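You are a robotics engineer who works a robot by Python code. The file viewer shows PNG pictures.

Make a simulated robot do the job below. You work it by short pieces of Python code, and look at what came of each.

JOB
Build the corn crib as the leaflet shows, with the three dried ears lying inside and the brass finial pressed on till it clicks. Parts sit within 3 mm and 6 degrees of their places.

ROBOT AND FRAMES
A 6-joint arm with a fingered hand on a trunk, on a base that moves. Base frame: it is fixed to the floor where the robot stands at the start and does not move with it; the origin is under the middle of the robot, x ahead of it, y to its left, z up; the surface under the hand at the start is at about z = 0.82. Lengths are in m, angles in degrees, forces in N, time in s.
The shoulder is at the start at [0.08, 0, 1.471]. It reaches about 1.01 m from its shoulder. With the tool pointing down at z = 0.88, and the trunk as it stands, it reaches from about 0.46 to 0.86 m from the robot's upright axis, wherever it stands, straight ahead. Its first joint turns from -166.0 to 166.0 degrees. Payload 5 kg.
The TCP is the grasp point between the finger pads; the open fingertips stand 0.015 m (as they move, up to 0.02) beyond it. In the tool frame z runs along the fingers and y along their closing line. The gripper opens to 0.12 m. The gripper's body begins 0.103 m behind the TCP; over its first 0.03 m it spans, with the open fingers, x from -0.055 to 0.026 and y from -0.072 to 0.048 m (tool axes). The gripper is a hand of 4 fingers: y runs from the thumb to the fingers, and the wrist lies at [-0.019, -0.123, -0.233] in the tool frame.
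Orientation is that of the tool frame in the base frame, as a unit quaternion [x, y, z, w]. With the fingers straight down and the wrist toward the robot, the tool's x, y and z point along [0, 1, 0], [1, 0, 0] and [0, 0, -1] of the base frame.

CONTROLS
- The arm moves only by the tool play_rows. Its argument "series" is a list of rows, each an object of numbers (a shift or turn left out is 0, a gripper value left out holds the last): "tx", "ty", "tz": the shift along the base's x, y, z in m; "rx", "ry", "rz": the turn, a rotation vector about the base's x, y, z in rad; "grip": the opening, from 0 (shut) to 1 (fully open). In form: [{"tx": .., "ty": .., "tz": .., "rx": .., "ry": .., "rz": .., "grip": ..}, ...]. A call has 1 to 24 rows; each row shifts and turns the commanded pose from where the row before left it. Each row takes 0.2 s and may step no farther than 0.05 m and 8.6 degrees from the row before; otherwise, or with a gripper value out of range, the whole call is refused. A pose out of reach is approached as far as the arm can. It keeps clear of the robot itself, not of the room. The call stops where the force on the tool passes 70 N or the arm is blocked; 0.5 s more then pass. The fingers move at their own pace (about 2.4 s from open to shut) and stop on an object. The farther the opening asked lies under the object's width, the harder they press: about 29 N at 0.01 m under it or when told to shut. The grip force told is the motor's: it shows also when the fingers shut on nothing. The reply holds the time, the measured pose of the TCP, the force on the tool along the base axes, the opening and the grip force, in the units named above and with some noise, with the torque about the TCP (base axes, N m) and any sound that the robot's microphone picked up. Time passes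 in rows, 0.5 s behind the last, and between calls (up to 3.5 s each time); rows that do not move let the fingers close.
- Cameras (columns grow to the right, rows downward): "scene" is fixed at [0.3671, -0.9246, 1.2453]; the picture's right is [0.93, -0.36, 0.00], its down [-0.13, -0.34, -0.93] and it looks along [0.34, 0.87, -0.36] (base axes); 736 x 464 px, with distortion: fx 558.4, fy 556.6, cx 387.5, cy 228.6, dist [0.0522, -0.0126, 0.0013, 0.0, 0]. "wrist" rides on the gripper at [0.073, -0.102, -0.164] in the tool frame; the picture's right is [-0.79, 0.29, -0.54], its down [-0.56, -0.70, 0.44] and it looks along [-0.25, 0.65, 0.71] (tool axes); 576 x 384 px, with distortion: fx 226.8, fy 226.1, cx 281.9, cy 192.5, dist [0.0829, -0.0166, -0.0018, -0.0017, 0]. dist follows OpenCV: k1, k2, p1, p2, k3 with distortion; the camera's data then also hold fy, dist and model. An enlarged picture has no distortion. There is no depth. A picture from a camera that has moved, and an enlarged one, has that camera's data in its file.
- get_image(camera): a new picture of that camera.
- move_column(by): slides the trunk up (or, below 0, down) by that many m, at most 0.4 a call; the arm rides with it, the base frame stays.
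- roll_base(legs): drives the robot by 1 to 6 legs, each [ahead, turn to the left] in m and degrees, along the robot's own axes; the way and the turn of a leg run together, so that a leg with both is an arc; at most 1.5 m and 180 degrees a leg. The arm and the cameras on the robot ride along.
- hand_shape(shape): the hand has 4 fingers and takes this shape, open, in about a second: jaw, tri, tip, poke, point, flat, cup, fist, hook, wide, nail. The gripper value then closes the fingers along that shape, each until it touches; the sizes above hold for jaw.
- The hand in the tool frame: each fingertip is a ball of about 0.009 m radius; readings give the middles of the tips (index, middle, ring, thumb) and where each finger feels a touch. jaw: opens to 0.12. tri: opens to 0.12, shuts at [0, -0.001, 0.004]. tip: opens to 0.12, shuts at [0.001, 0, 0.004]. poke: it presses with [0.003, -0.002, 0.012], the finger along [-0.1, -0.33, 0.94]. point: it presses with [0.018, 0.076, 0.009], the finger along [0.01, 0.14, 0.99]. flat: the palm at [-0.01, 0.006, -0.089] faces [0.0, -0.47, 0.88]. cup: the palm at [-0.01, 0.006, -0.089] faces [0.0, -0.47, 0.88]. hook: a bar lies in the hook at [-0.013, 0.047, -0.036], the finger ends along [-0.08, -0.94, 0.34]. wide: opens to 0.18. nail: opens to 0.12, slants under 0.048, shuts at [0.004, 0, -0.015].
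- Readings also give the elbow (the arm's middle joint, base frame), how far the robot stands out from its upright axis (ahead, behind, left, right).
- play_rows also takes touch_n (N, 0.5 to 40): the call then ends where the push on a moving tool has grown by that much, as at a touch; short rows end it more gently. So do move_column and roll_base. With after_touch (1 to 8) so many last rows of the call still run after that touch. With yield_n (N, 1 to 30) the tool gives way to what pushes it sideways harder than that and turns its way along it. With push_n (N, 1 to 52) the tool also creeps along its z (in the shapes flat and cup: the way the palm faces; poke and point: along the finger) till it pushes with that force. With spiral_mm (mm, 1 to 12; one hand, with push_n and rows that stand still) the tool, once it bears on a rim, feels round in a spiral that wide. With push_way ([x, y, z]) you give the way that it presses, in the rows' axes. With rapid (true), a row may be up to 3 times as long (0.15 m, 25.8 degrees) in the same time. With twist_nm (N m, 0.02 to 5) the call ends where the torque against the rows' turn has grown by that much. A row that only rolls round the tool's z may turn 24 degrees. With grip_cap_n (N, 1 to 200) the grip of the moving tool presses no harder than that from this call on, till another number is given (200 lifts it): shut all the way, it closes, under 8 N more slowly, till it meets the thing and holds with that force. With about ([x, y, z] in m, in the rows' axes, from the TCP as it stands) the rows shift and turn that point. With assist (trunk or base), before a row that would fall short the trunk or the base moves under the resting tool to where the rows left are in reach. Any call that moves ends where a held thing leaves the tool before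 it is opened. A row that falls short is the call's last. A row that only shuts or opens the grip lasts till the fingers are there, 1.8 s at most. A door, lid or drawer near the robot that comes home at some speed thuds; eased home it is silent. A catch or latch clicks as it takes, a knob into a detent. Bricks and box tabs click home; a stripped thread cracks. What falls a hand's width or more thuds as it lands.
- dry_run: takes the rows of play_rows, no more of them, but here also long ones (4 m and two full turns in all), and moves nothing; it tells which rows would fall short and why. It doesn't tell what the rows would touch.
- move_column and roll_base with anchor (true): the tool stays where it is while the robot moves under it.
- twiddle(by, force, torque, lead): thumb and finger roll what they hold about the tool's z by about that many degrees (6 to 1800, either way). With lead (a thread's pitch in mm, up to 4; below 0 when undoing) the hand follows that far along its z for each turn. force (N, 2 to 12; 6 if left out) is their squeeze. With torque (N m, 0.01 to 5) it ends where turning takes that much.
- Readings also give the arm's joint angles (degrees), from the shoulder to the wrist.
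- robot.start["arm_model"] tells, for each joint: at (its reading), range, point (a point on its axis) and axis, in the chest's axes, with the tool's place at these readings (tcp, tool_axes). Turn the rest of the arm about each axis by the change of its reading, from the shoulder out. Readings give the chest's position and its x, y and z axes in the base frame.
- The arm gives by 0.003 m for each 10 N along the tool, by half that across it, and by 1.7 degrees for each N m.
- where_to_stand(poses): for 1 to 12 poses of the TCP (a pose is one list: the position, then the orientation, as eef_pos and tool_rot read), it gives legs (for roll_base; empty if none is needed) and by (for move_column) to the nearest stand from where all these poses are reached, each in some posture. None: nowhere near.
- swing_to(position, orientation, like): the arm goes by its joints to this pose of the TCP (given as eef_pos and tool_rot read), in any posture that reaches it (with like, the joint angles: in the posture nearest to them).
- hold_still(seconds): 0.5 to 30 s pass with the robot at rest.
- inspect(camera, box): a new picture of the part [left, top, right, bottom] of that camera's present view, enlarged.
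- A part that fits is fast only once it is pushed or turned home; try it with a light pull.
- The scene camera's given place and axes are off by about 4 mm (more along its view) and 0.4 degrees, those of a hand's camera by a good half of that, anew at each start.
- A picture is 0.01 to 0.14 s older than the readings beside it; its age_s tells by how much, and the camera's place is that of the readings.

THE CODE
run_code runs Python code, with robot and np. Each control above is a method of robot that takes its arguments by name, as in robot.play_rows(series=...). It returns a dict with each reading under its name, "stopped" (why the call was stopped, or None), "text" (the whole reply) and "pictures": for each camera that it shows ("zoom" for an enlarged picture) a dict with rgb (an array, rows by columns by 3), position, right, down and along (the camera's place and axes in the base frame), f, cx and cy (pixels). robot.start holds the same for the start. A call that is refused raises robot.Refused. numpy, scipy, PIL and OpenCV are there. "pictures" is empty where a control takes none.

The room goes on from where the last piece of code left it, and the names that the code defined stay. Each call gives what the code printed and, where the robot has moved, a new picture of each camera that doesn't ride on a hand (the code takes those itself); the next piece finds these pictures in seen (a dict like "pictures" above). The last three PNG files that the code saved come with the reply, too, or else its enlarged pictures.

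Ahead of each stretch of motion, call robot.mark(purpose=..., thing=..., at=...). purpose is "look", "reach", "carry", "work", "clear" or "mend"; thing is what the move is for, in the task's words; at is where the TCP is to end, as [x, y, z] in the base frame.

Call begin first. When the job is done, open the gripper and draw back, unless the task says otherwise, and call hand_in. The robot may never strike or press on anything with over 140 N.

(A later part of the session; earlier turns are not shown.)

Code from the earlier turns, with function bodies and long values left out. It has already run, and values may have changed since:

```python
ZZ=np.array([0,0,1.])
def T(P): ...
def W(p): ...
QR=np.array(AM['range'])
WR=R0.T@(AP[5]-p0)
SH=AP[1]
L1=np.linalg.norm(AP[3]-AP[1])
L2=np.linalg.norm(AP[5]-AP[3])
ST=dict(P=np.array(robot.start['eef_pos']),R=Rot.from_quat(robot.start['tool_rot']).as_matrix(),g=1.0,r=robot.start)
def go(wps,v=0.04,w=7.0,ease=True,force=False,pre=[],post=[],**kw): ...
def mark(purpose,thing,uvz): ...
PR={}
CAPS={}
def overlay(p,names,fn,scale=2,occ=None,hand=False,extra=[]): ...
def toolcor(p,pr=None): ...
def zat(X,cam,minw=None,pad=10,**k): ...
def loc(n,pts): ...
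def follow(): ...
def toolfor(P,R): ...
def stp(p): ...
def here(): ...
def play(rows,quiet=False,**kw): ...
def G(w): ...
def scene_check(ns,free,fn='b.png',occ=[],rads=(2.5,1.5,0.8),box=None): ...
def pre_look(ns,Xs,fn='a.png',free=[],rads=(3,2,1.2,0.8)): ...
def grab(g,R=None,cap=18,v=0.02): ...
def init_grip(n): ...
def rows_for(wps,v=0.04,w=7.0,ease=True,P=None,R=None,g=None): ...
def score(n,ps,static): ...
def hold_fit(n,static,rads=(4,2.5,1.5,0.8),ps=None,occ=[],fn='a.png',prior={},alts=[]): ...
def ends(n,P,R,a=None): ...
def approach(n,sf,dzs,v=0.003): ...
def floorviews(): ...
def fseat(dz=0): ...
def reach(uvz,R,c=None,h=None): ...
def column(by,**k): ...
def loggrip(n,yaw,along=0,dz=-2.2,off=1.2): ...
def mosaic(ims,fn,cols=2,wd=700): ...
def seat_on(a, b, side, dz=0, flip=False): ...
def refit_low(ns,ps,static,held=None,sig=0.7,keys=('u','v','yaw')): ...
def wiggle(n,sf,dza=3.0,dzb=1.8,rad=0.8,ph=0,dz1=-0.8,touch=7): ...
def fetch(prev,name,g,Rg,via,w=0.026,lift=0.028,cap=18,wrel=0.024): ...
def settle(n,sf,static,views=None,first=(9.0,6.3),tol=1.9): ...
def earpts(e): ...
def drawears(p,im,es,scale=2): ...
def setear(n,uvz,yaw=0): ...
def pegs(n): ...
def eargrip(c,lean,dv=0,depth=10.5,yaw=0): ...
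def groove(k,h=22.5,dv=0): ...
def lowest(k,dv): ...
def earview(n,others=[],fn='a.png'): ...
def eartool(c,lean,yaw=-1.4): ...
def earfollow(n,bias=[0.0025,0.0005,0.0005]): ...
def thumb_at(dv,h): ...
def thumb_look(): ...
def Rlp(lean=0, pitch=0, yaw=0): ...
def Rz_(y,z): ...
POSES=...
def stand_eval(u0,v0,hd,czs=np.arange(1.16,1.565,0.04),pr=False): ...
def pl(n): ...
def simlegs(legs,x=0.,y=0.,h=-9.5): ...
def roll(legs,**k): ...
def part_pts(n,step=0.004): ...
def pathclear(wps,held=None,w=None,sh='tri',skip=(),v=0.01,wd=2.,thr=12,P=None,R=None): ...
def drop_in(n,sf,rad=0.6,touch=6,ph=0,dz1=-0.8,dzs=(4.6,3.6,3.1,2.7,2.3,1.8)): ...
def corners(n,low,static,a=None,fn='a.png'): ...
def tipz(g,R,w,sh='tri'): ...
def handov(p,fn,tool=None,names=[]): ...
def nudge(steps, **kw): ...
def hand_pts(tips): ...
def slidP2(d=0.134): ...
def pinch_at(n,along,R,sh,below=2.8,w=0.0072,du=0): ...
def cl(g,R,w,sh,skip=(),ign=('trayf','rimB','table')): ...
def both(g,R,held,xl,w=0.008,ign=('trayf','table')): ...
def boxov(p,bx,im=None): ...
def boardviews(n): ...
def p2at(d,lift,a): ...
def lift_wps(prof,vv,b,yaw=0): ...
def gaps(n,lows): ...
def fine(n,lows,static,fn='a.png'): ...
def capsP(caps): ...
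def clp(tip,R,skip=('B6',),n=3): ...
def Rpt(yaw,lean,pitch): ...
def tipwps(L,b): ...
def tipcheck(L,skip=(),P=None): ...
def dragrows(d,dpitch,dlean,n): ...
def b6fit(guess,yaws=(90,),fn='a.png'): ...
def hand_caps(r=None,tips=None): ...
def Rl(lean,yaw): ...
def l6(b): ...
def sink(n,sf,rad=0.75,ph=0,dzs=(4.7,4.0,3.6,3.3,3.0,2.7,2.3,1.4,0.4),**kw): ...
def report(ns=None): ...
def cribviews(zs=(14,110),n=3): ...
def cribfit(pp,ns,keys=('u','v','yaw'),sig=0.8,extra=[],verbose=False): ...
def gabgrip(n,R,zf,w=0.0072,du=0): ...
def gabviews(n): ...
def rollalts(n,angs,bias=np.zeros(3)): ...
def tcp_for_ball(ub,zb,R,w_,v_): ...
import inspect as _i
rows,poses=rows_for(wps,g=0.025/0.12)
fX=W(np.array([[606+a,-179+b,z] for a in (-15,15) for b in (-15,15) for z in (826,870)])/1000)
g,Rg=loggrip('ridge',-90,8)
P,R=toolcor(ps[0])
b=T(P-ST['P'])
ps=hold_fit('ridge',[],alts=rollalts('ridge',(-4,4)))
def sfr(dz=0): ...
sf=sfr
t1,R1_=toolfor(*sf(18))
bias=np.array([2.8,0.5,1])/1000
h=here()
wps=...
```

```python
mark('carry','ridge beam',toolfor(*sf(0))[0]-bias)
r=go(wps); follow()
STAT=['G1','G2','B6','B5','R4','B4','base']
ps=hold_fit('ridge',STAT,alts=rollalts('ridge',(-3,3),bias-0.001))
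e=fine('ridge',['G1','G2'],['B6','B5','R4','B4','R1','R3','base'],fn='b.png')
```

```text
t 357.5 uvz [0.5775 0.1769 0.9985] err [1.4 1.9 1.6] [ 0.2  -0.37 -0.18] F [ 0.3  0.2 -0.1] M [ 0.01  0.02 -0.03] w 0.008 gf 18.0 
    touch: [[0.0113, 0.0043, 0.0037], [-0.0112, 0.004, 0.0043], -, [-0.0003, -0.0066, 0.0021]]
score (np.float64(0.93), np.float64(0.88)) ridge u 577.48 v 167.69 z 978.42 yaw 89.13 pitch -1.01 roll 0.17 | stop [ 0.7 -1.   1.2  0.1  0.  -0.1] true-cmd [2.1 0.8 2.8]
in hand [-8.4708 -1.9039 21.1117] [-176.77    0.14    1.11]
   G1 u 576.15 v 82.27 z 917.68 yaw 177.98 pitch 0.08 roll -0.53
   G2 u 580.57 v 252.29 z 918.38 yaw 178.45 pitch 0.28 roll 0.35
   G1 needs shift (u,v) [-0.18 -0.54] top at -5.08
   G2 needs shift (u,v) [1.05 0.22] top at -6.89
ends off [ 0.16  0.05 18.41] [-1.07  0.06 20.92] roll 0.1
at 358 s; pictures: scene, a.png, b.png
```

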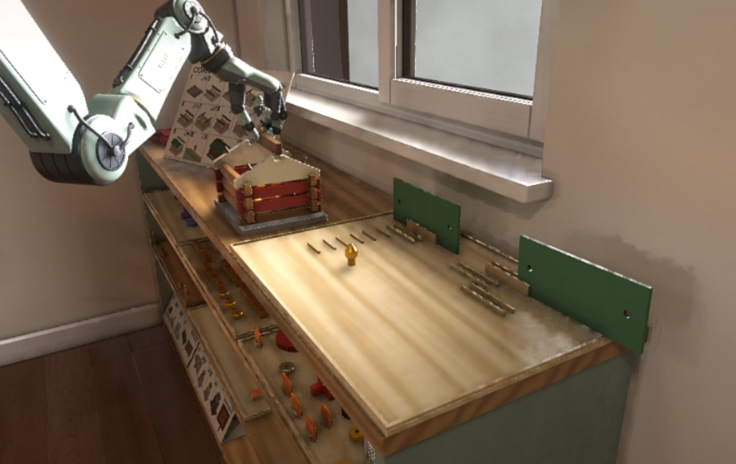

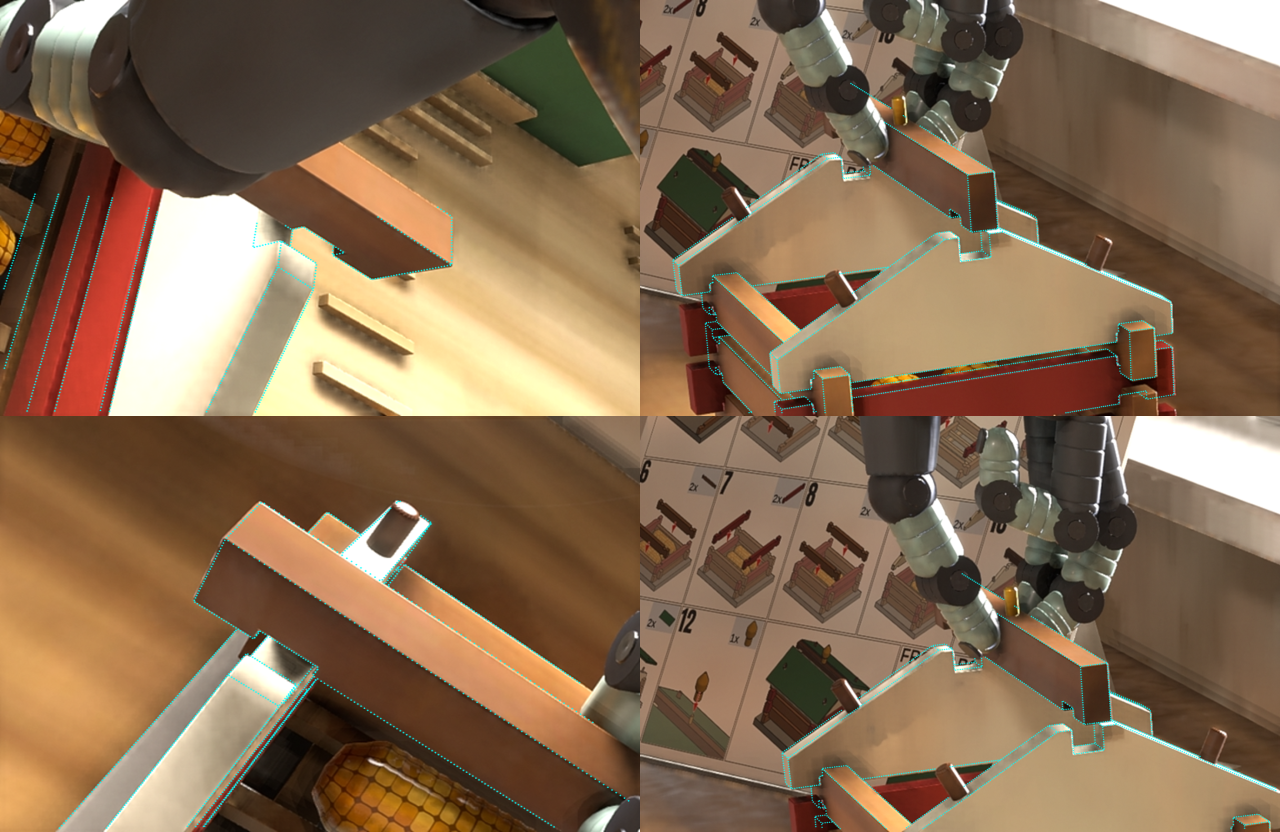

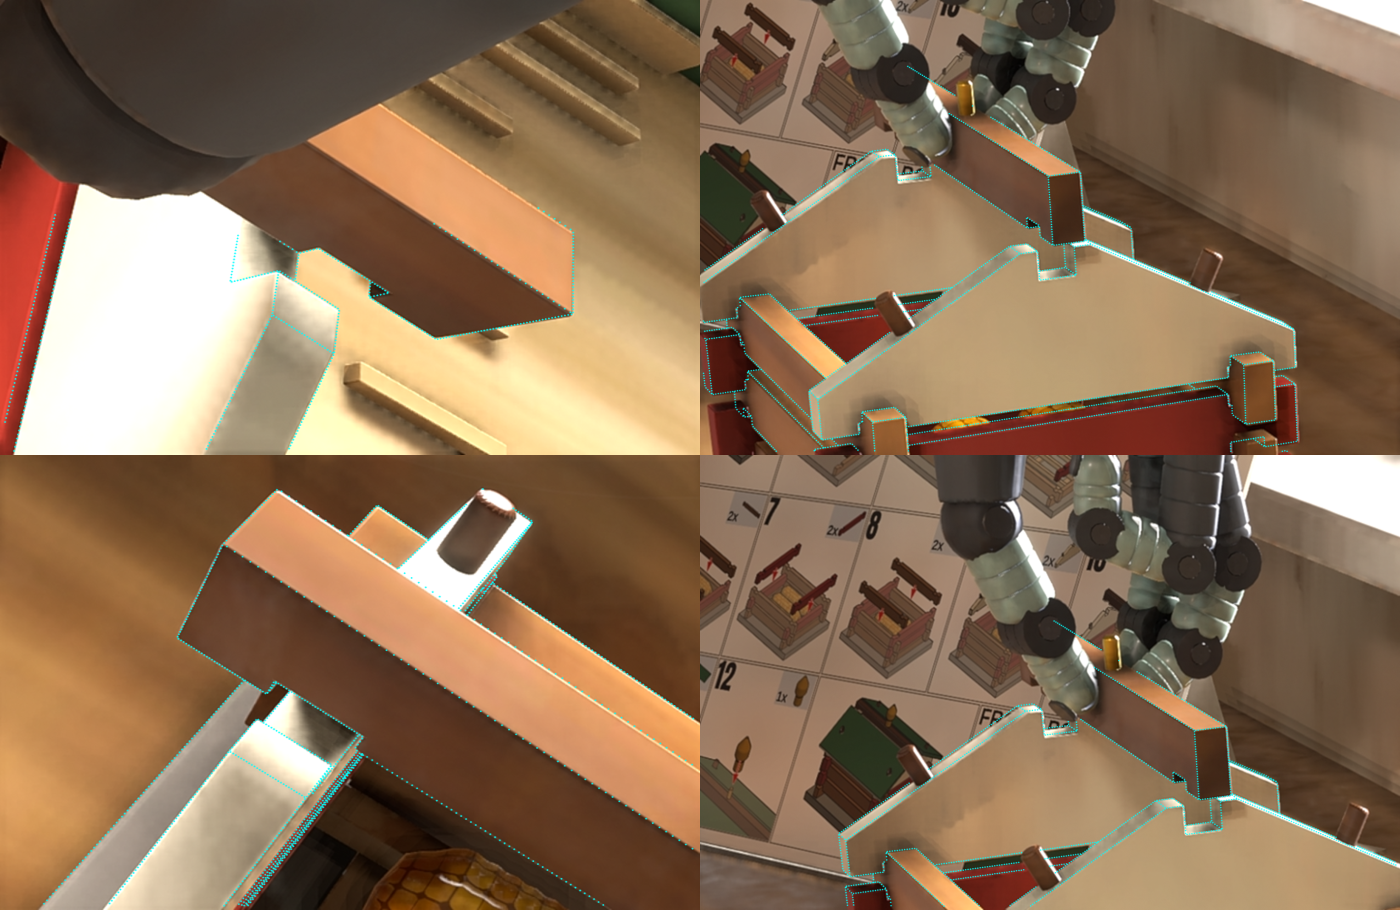

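```python
r=approach('ridge',sf,(15,11.5))
ps=hold_fit('ridge',STAT,rads=(2,1.2,0.8),fn=None)
e=fine('ridge',['G1','G2'],['B6','B5','R4','B4','R1','R3','base'],fn='b.png')
```

```text
t 358.8 uvz [0.5784 0.1759 0.9914] err [1.7 0.6 2.8] [ 0.63 -0.49  0.16] F [-0.2 -0.2 -0.5] M [0.03 0.01 0.02] w 0.008 gf 18.4 
    touch: [[0.011, 0.0048, 0.0041], [-0.011, 0.0039, 0.0038], -, [-0.0002, -0.0072, 0.0031]]
score (np.float64(0.96), np.float64(0.93)) ridge u 578.02 v 167.23 z 970.51 yaw 88.97 pitch -1.10 roll -0.15 | stop [ 0.3 -0.9  0.3  0.1  0.  -0. ] true-cmd [ 2.  -0.3  3.1]
in hand [-7.8911 -1.8668 21.0789] [-176.88    0.67    1.34]
   G1 u 576.20 v 81.85 z 917.68 yaw 177.73 pitch 0.08 roll -0.23
   G2 u 580.57 v 251.66 z 918.38 yaw 178.37 pitch 0.28 roll 0.72
   G1 needs shift (u,v) [-0.33 -0.22] top at 2.86
   G2 needs shift (u,v) [0.46 0.4 ] top at 0.56
ends off [ 0.32 -0.01 10.47] [-0.5  -0.02 13.46] roll -0.1
at 359 s; pictures: scene, b.png
```

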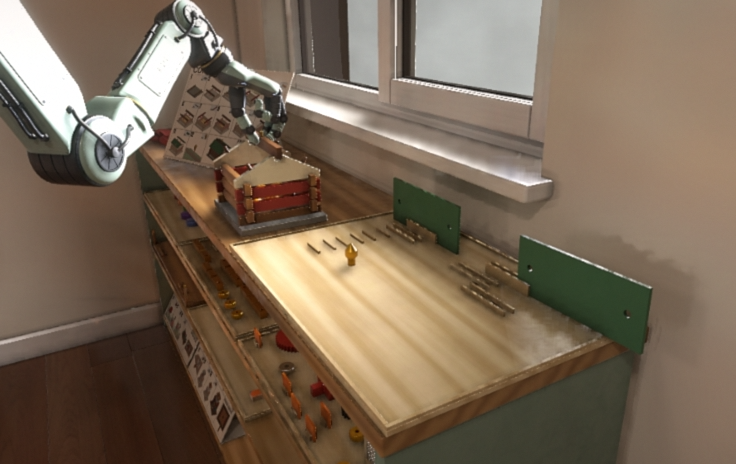

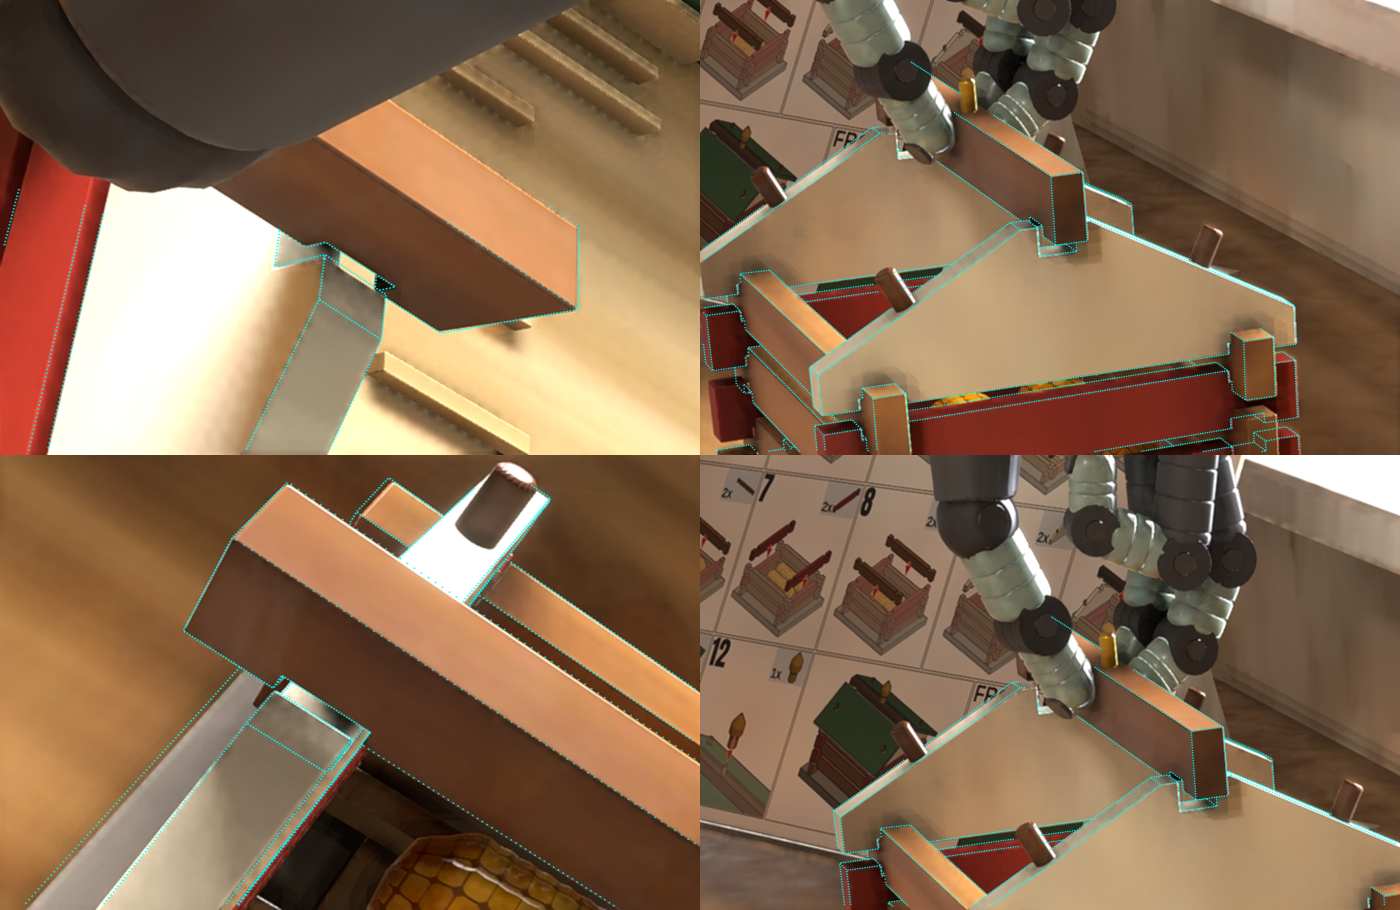

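```python
r=sink('ridge',sf,rad=0.5,dzs=(11,10.2,9.7,9.2,8.4,7.2,5.8))
ps=hold_fit('ridge',STAT,rads=(3,2,1.2,0.8),fn=None)
e=fine('ridge',['G1','G2'],['B6','B5','R4','B4','R1','R3','base'],fn='b.png')
```

```text
t 360.5 uvz [0.5778 0.1755 0.9884] err [ 1.  -0.1  6.1] [ 0.58 -0.59 -0.  ] F [ 0.2  0.3 10.1] M [0.03 0.01 0.  ] w 0.0084 gf 17.5 
    touch: [[0.011, 0.0051, 0.0043], [-0.0105, 0.0031, 0.0038], -, [0.0, -0.0065, 0.0032]]
score (np.float64(0.94), np.float64(0.9)) ridge u 578.38 v 166.96 z 970.02 yaw 88.97 pitch -1.26 roll 0.44 | stop [ 1.5 -0.6  1.7  0.1  0.  -0.1] true-cmd [ 2.5 -0.6  7.8]
in hand [-7.8071 -2.081  20.1202] [-176.17    1.85    0.78]
   G1 u 576.48 v 81.98 z 917.68 yaw 177.90 pitch 0.08 roll -0.33
   G2 u 580.66 v 251.94 z 918.38 yaw 178.58 pitch 0.28 roll 0.18
   G1 needs shift (u,v) [-0.54 -0.25] top at 3.6
   G2 needs shift (u,v) [0.4 0.1] top at 0.66
ends off [0.48 0.12 9.72] [-0.45  0.1  13.37] roll 0.6
at 361 s; pictures: scene, b.png
```

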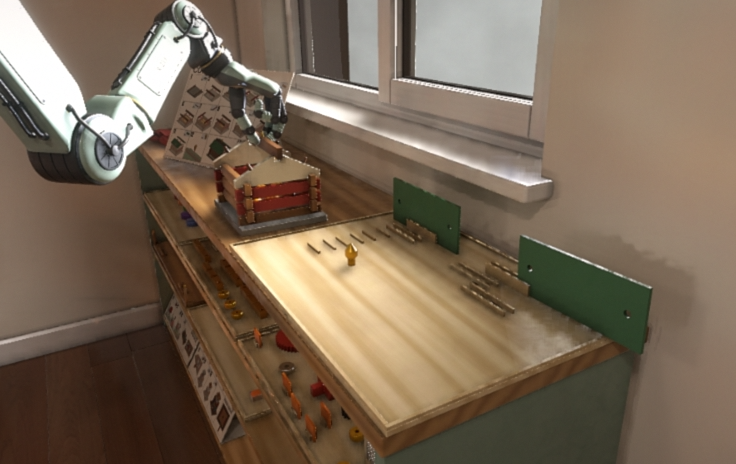

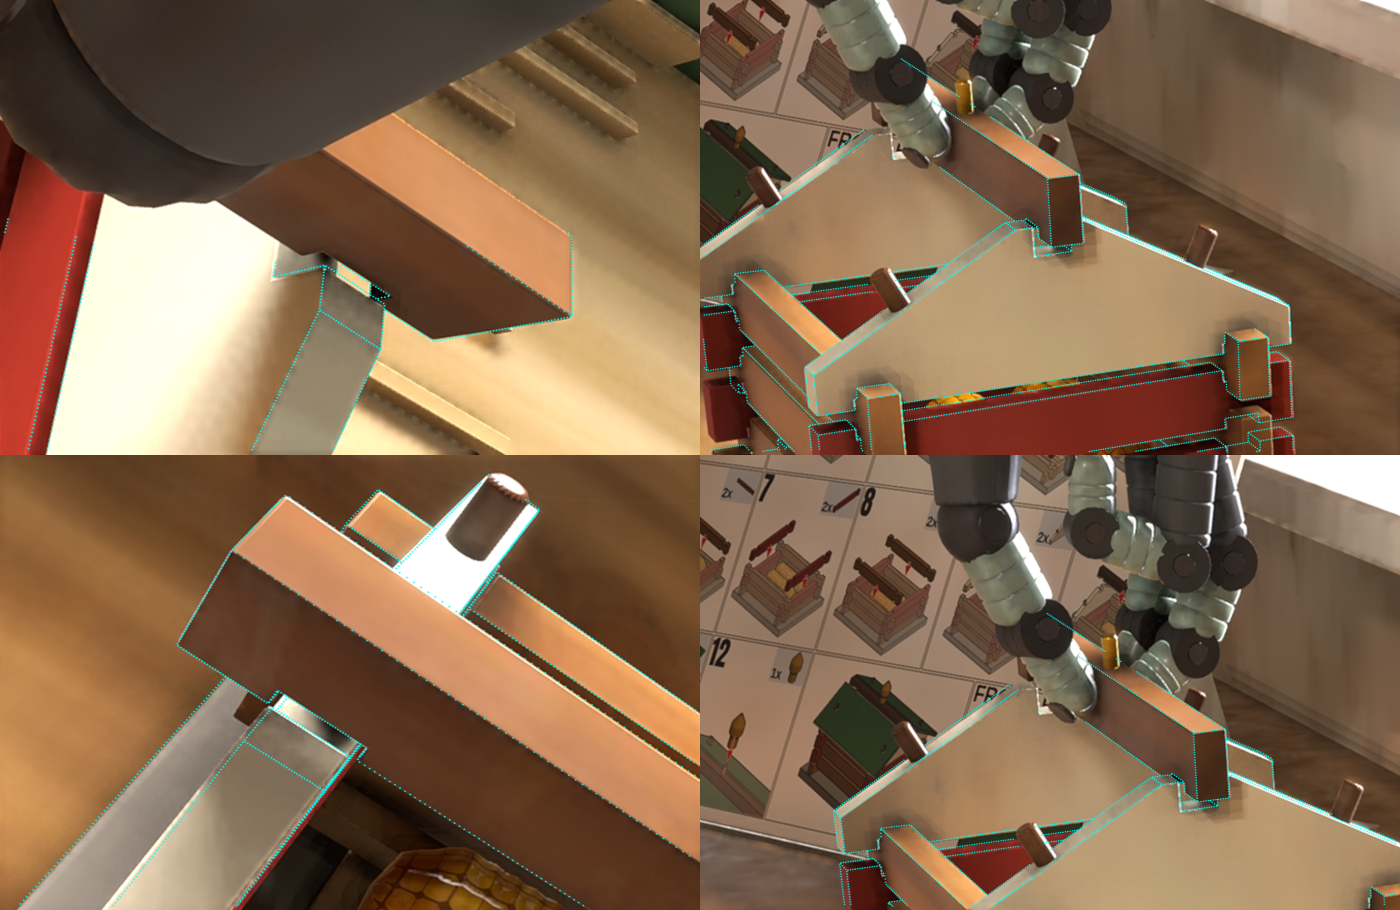

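```python
pp=[]
for s in (1,-1):
    X=loc('ridge',[[s*85+x,y,z] for x in (-9,9) for y in (-10,10) for z in (-8,8)]); pp+=[zat(X,'wrist',minw=50,pad=1,n=8),zat(X,'scene',minw=50,pad=1,n=8)]
from PIL import Image
mosaic([p['rgb'] for p in pp],'a.png'); mosaic([overlay(p,['ridge','G1','G2'],None) for p in pp],'b.png')
```

```text
at 361 s; pictures: a.png, b.png
```

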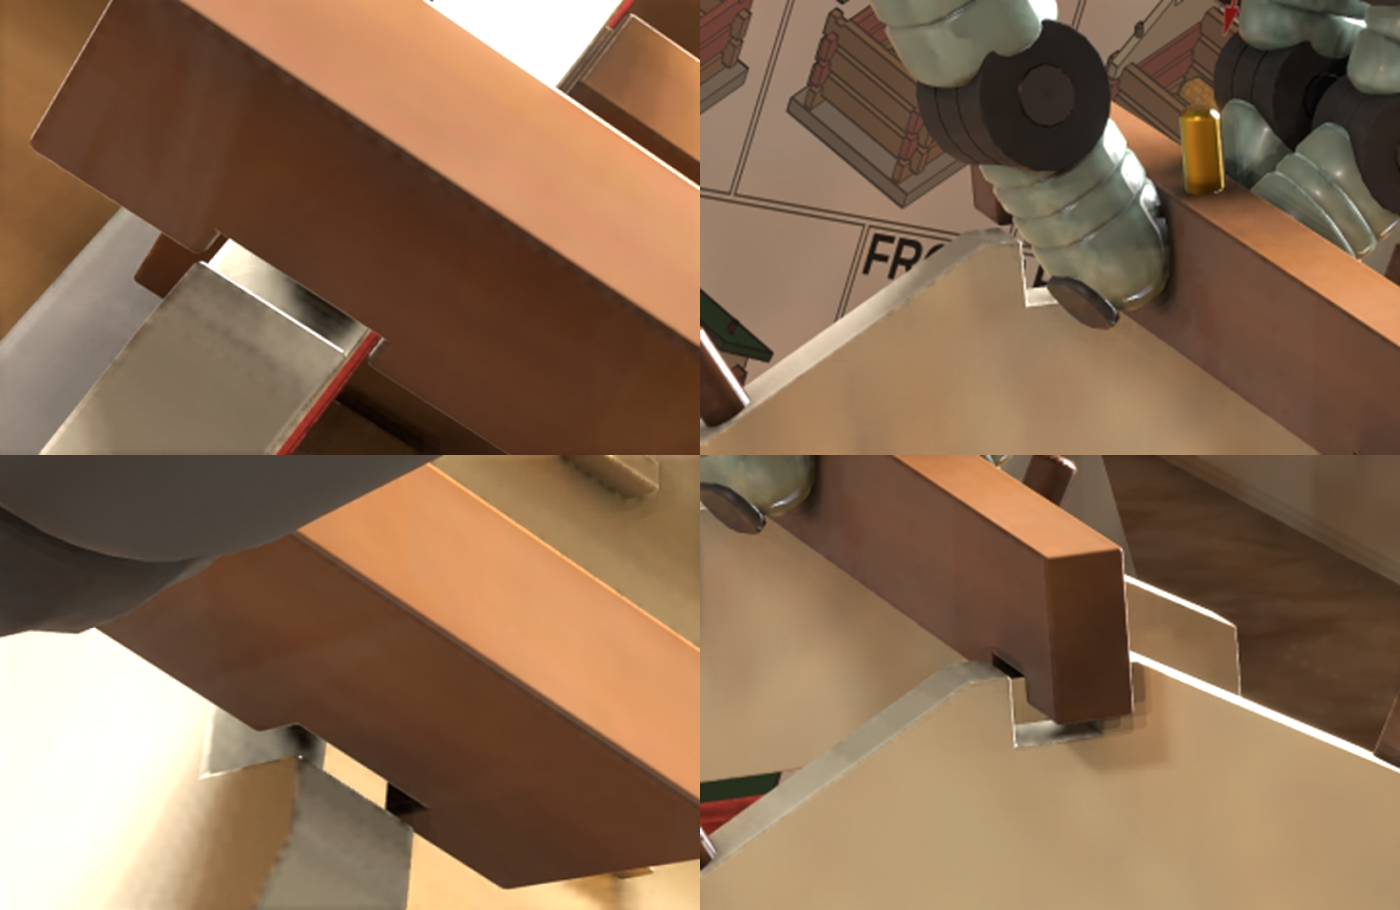

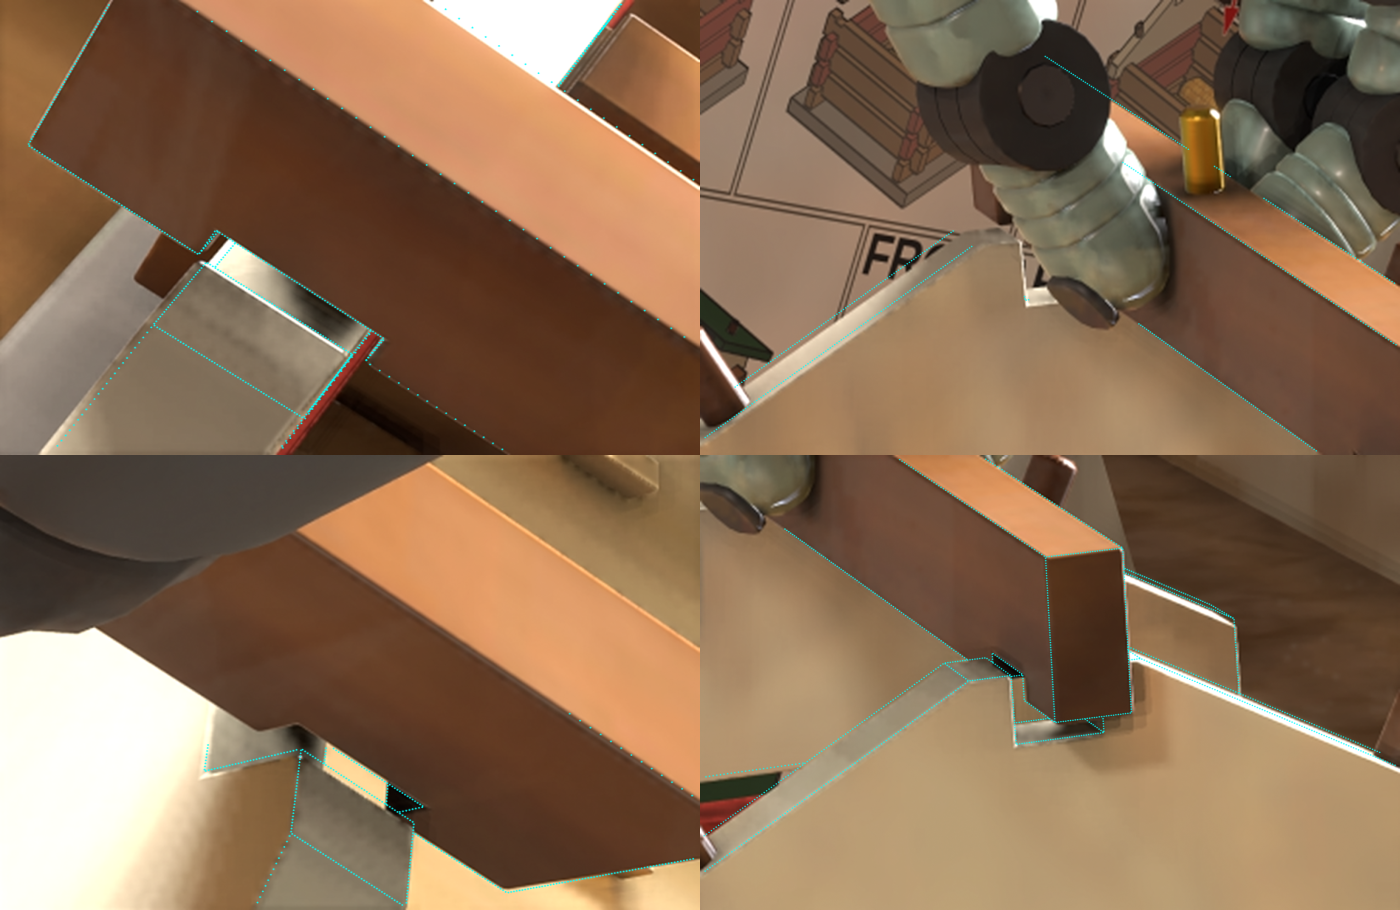

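```python
r=nudge([(0,0,4.0),(0,0.1,2.0,-0.1),(0,0.3,0,-0.4),(0,0,0),(0,0,-1.1,0,-0.8)])
follow()
ps=hold_fit('ridge',STAT,rads=(3,2,1.2,0.8),fn=None)
def rfine():
    pp=[]
    for s in (1,-1):
        X=loc('ridge',[[s*85+x,y,z] for x in (-9,9) for y in (-10,10) for z in (-8,8)]); pp+=[zat(X,'wrist',minw=60,pad=1,n=6),zat(X,'scene',minw=60,pad=1,n=6)]
    mosaic([overlay(p,['ridge','G1','G2'],None) for p in pp],'b.png'); return pp
e=fine('ridge',['G1','G2'],['B6','B5','R4','B4','R1','R3','base'],fn='b.png'); pp=rfine()
```

```text
t 361.9 uvz [0.5788 0.1769 0.9888] err [2.  0.9 1.6] [ 0.26 -0.5  -0.01] F [ 0.4 -0.9 -0.4] M [ 0.01 -0.    0.02] w 0.008 gf 18.3 
    touch: [[0.0115, 0.0062, 0.0039], [-0.0105, 0.004, 0.0046], -, [0.0001, -0.008, 0.0027]]
score (np.float64(0.94), np.float64(0.92)) ridge u 578.07 v 167.90 z 969.40 yaw 88.53 pitch 0.21 roll 0.16 | stop [ 0.2 -0.5  1.1  0.2  0.  -0. ] true-cmd [2.2 0.3 2.7]
in hand [-7.8831 -2.0385 20.6454] [-176.57    1.32    0.84]
   G1 u 576.52 v 82.25 z 917.68 yaw 177.88 pitch 0.08 roll -0.31
   G2 u 580.45 v 251.20 z 918.38 yaw 178.86 pitch 0.28 roll 1.60
   G1 needs shift (u,v) [ 0.49 -1.16] top at 2.02
   G2 needs shift (u,v) [-0.16 -0.45] top at 3.38
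ends off [-0.51  0.92 11.3 ] [ 0.11  0.9  10.63] roll 0.2
at 362 s; pictures: scene, b.png
```

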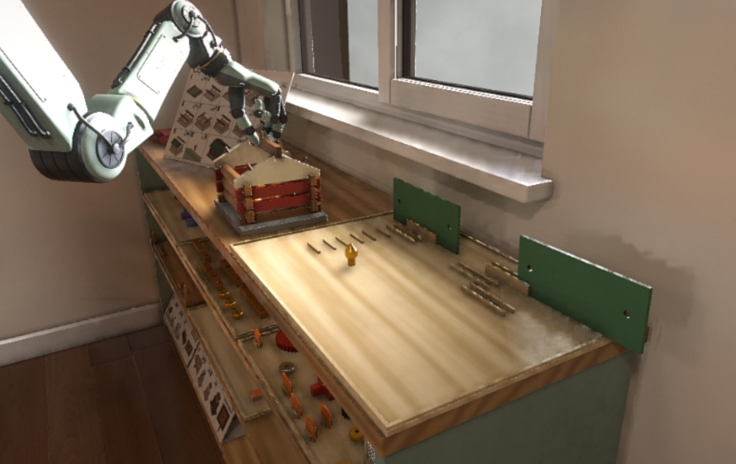

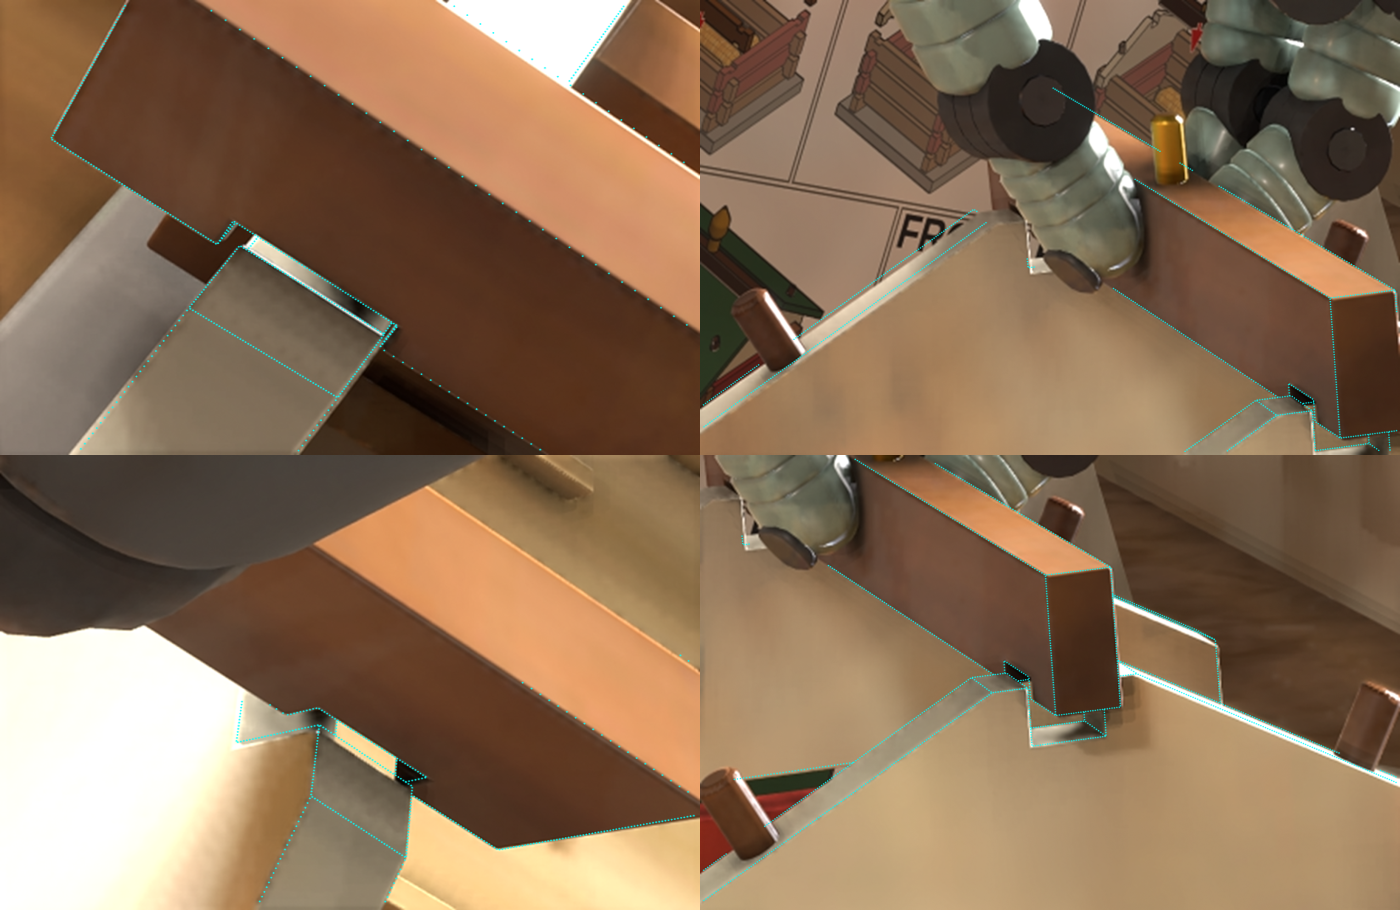

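```python
print(ST['r']['t'],here())
r=nudge([(0,-0.6,-0.1,0.05,0.15),(0.3,-0.1,-0.6),(-0.5,0,-0.6),(0.3,0,-0.6),(0,0,-1.0),(0,0,-1.6)])
follow()
ps=hold_fit('ridge',STAT,rads=(3,2,1.2,0.8),fn=None)
e=fine('ridge',['G1','G2'],['B6','B5','R4','B4','R1','R3','base'],fn='b.png'); pp=rfine()
```

```text
361.9 [0.5768 0.176  0.9872]
t 363.5 uvz [0.5777 0.1763 0.9841] err [0.8 1.  1.4] [ 0.11 -0.5  -0.06] F [ 0.8 -0.1 -0.5] M [-0.03 -0.02 -0.04] w 0.008 gf 17.9 
    touch: [[0.0107, 0.0048, 0.0038], [-0.0108, 0.0038, 0.0034], -, [-0.0002, -0.0082, 0.0026]]
score (np.float64(0.89), np.float64(0.92)) ridge u 577.55 v 166.65 z 964.09 yaw 88.71 pitch 0.06 roll 0.26 | stop [ 1.1 -1.2  0.2  0.1 -0.  -0. ] true-cmd [ 1.9 -0.2  1.5]
in hand [-7.8444 -2.3498 20.326 ] [-176.4     1.57    0.71]
   G1 u 576.54 v 82.13 z 917.68 yaw 177.83 pitch 0.08 roll -0.23
   G2 u 580.54 v 251.13 z 918.38 yaw 178.79 pitch 0.28 roll 1.51
   G1 needs shift (u,v) [0.79 0.43] top at 7.59
   G2 needs shift (u,v) [0.53 1.02] top at 8.63
ends off [-0.84 -0.63  5.74] [-0.6  -0.63  5.39] roll 0.2
at 364 s; pictures: scene, b.png
```

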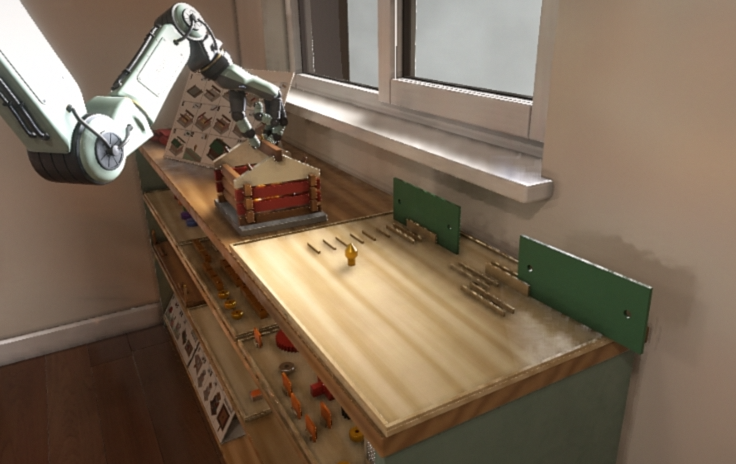

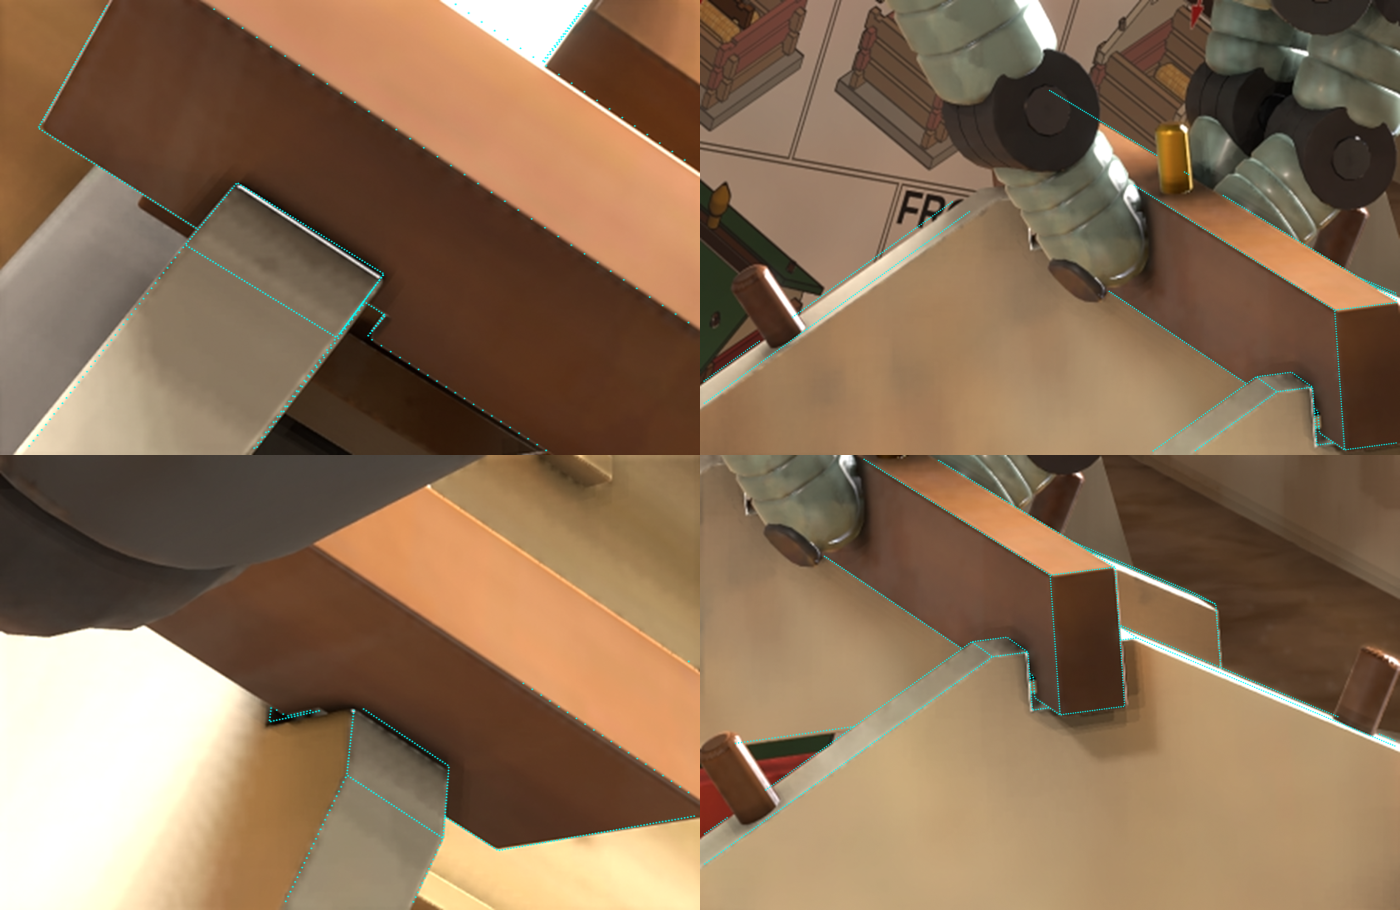

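```python
r=nudge([(0.45,0.6,-0.7),(0,0.3,-0.7),(0,-0.5,-0.4),(0,0.5,-0.5),(0,-0.2,-0.8),(0,0,-1.1),(0,0,-1.1)])
follow()
ps=hold_fit('ridge',STAT,rads=(3,2,1.2,0.8),fn=None)
e=fine('ridge',['G1','G2'],['B6','B5','R4','B4','R1','R3','base'],fn='b.png'); pp=rfine()
```

```text
t 365.2 uvz [0.5785 0.1777 0.9783] err [1.1 1.7 0.9] [ 0.11 -0.5  -0.06] F [ 1.   0.6 -1.3] M [-0.    0.03  0.02] w 0.0079 gf 18.5 
    touch: [[0.0113, 0.0051, 0.0033], [-0.0119, 0.0035, 0.0044], -, [-0.0001, -0.0068, 0.0027]]
score (np.float64(0.92), np.float64(0.93)) ridge u 578.57 v 167.74 z 959.05 yaw 88.51 pitch 0.28 roll 0.46 | stop [ 1.2 -1.2  1.2  0.1 -0.  -0. ] true-cmd [2.3 0.5 2.1]
in hand [-8.1245 -2.2049 20.5974] [-176.18    1.36    0.83]
   G1 u 576.55 v 82.13 z 917.68 yaw 177.75 pitch 0.08 roll 0.16
   G2 u 580.47 v 250.86 z 918.38 yaw 178.84 pitch 0.28 roll 2.05
   G1 needs shift (u,v) [-0.   -0.66] top at 12.29
   G2 needs shift (u,v) [-0.61 -0.2 ] top at 13.67
ends off [-0.12  0.58  1.04] [0.45 0.56 0.33] roll 0.5
at 365 s; pictures: scene, b.png
```

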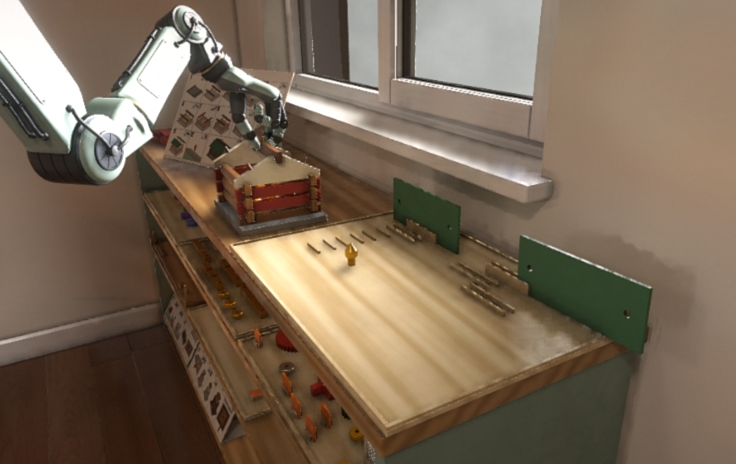

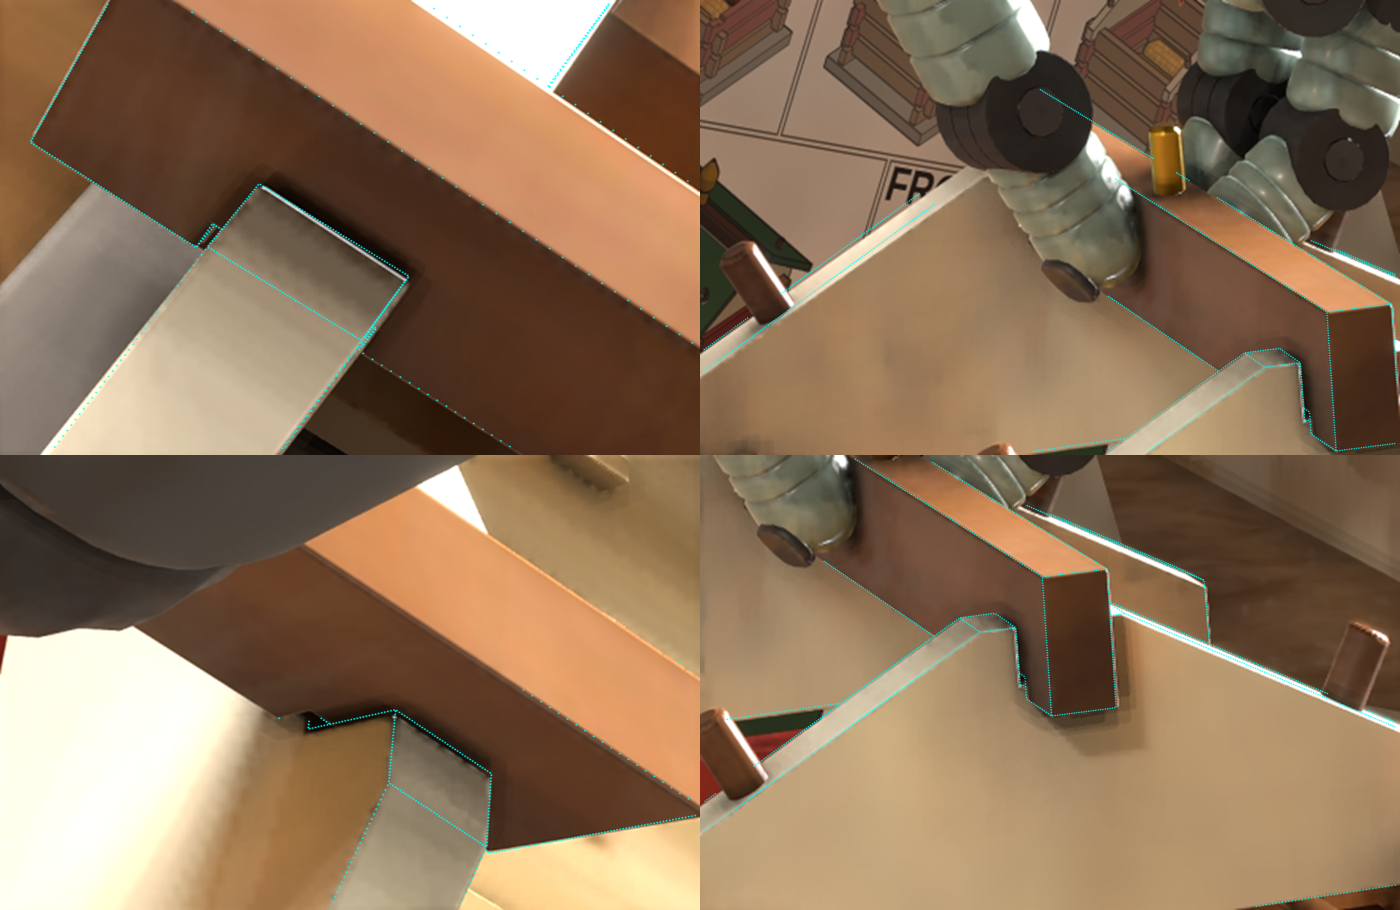

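```python
print(QR,L1,L2,SH,WR)
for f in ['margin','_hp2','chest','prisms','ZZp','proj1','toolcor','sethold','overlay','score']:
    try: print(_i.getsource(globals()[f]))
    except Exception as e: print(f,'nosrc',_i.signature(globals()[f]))
for k in ('P1E','backE','frontV','frontE','P2T2','fin','finP'): print(k,POSES[k][0],np.round(np.array([T(POSES[k][1][:,i]) for i in range(3)]),2).tolist())
pegs('G1');pegs('G2')
PEGV=[]
for n in ('G1','G2'):
    for a,b,_ in CAPS[n+'pegs']:
        X=np.array([a+d for d in np.array([[x,y,z] for x in (-1,1) for y in (-1,1) for z in (-0.4,2)])*0.008])
        PEGV+=[(n,a,zat(X,'wrist',minw=60,pad=1,n=4)),(n,a,zat(X,'scene',minw=50,pad=1,n=6))]
mosaic([p['rgb'] for n,a,p in PEGV if p],'a.png',wd=460)
```

```text
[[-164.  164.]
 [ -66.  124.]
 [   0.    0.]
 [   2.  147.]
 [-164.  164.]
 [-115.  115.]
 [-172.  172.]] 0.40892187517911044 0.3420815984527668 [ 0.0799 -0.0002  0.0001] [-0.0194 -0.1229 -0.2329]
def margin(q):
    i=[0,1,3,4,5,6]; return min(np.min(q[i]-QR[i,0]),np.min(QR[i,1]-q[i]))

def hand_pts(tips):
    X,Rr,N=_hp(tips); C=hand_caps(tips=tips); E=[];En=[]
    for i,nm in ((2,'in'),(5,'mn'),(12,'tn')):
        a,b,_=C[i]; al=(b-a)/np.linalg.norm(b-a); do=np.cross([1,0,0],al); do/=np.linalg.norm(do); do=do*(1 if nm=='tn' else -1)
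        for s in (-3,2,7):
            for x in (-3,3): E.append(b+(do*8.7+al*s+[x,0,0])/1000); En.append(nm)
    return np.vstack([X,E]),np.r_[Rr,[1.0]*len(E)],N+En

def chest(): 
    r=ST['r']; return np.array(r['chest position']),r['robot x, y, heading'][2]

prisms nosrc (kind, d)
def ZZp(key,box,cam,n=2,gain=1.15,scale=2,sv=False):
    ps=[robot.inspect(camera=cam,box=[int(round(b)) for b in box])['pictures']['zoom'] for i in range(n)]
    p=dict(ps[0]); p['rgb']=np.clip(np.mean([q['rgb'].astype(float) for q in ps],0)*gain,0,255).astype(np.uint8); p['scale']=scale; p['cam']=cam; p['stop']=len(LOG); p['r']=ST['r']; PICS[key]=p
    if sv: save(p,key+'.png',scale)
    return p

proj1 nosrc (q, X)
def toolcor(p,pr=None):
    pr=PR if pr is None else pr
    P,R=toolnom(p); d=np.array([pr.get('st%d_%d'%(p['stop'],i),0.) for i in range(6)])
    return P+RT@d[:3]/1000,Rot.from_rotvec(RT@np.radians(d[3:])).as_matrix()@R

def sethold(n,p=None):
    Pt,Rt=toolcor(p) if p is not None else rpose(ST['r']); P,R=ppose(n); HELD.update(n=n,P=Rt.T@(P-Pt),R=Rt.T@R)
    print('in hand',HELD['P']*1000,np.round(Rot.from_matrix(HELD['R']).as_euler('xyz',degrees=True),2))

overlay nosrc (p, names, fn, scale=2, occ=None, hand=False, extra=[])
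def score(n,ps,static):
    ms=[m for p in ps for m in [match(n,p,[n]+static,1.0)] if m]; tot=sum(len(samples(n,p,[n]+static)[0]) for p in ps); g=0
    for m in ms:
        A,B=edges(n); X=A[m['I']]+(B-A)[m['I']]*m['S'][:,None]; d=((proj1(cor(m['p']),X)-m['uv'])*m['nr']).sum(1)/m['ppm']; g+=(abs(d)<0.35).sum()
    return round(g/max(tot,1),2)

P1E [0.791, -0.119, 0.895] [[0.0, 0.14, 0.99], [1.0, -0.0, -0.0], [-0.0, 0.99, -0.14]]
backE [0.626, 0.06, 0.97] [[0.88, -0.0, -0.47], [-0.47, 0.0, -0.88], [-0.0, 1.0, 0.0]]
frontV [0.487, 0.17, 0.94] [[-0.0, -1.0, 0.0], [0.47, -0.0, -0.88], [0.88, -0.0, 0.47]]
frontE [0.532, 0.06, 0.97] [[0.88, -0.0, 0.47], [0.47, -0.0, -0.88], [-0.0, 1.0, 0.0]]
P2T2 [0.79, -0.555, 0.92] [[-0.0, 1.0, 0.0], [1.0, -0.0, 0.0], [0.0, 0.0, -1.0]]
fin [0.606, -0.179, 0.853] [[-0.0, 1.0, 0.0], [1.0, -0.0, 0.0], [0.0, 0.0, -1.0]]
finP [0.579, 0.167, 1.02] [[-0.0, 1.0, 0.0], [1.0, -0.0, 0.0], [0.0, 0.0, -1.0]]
at 365 s; pictures: a.png
```

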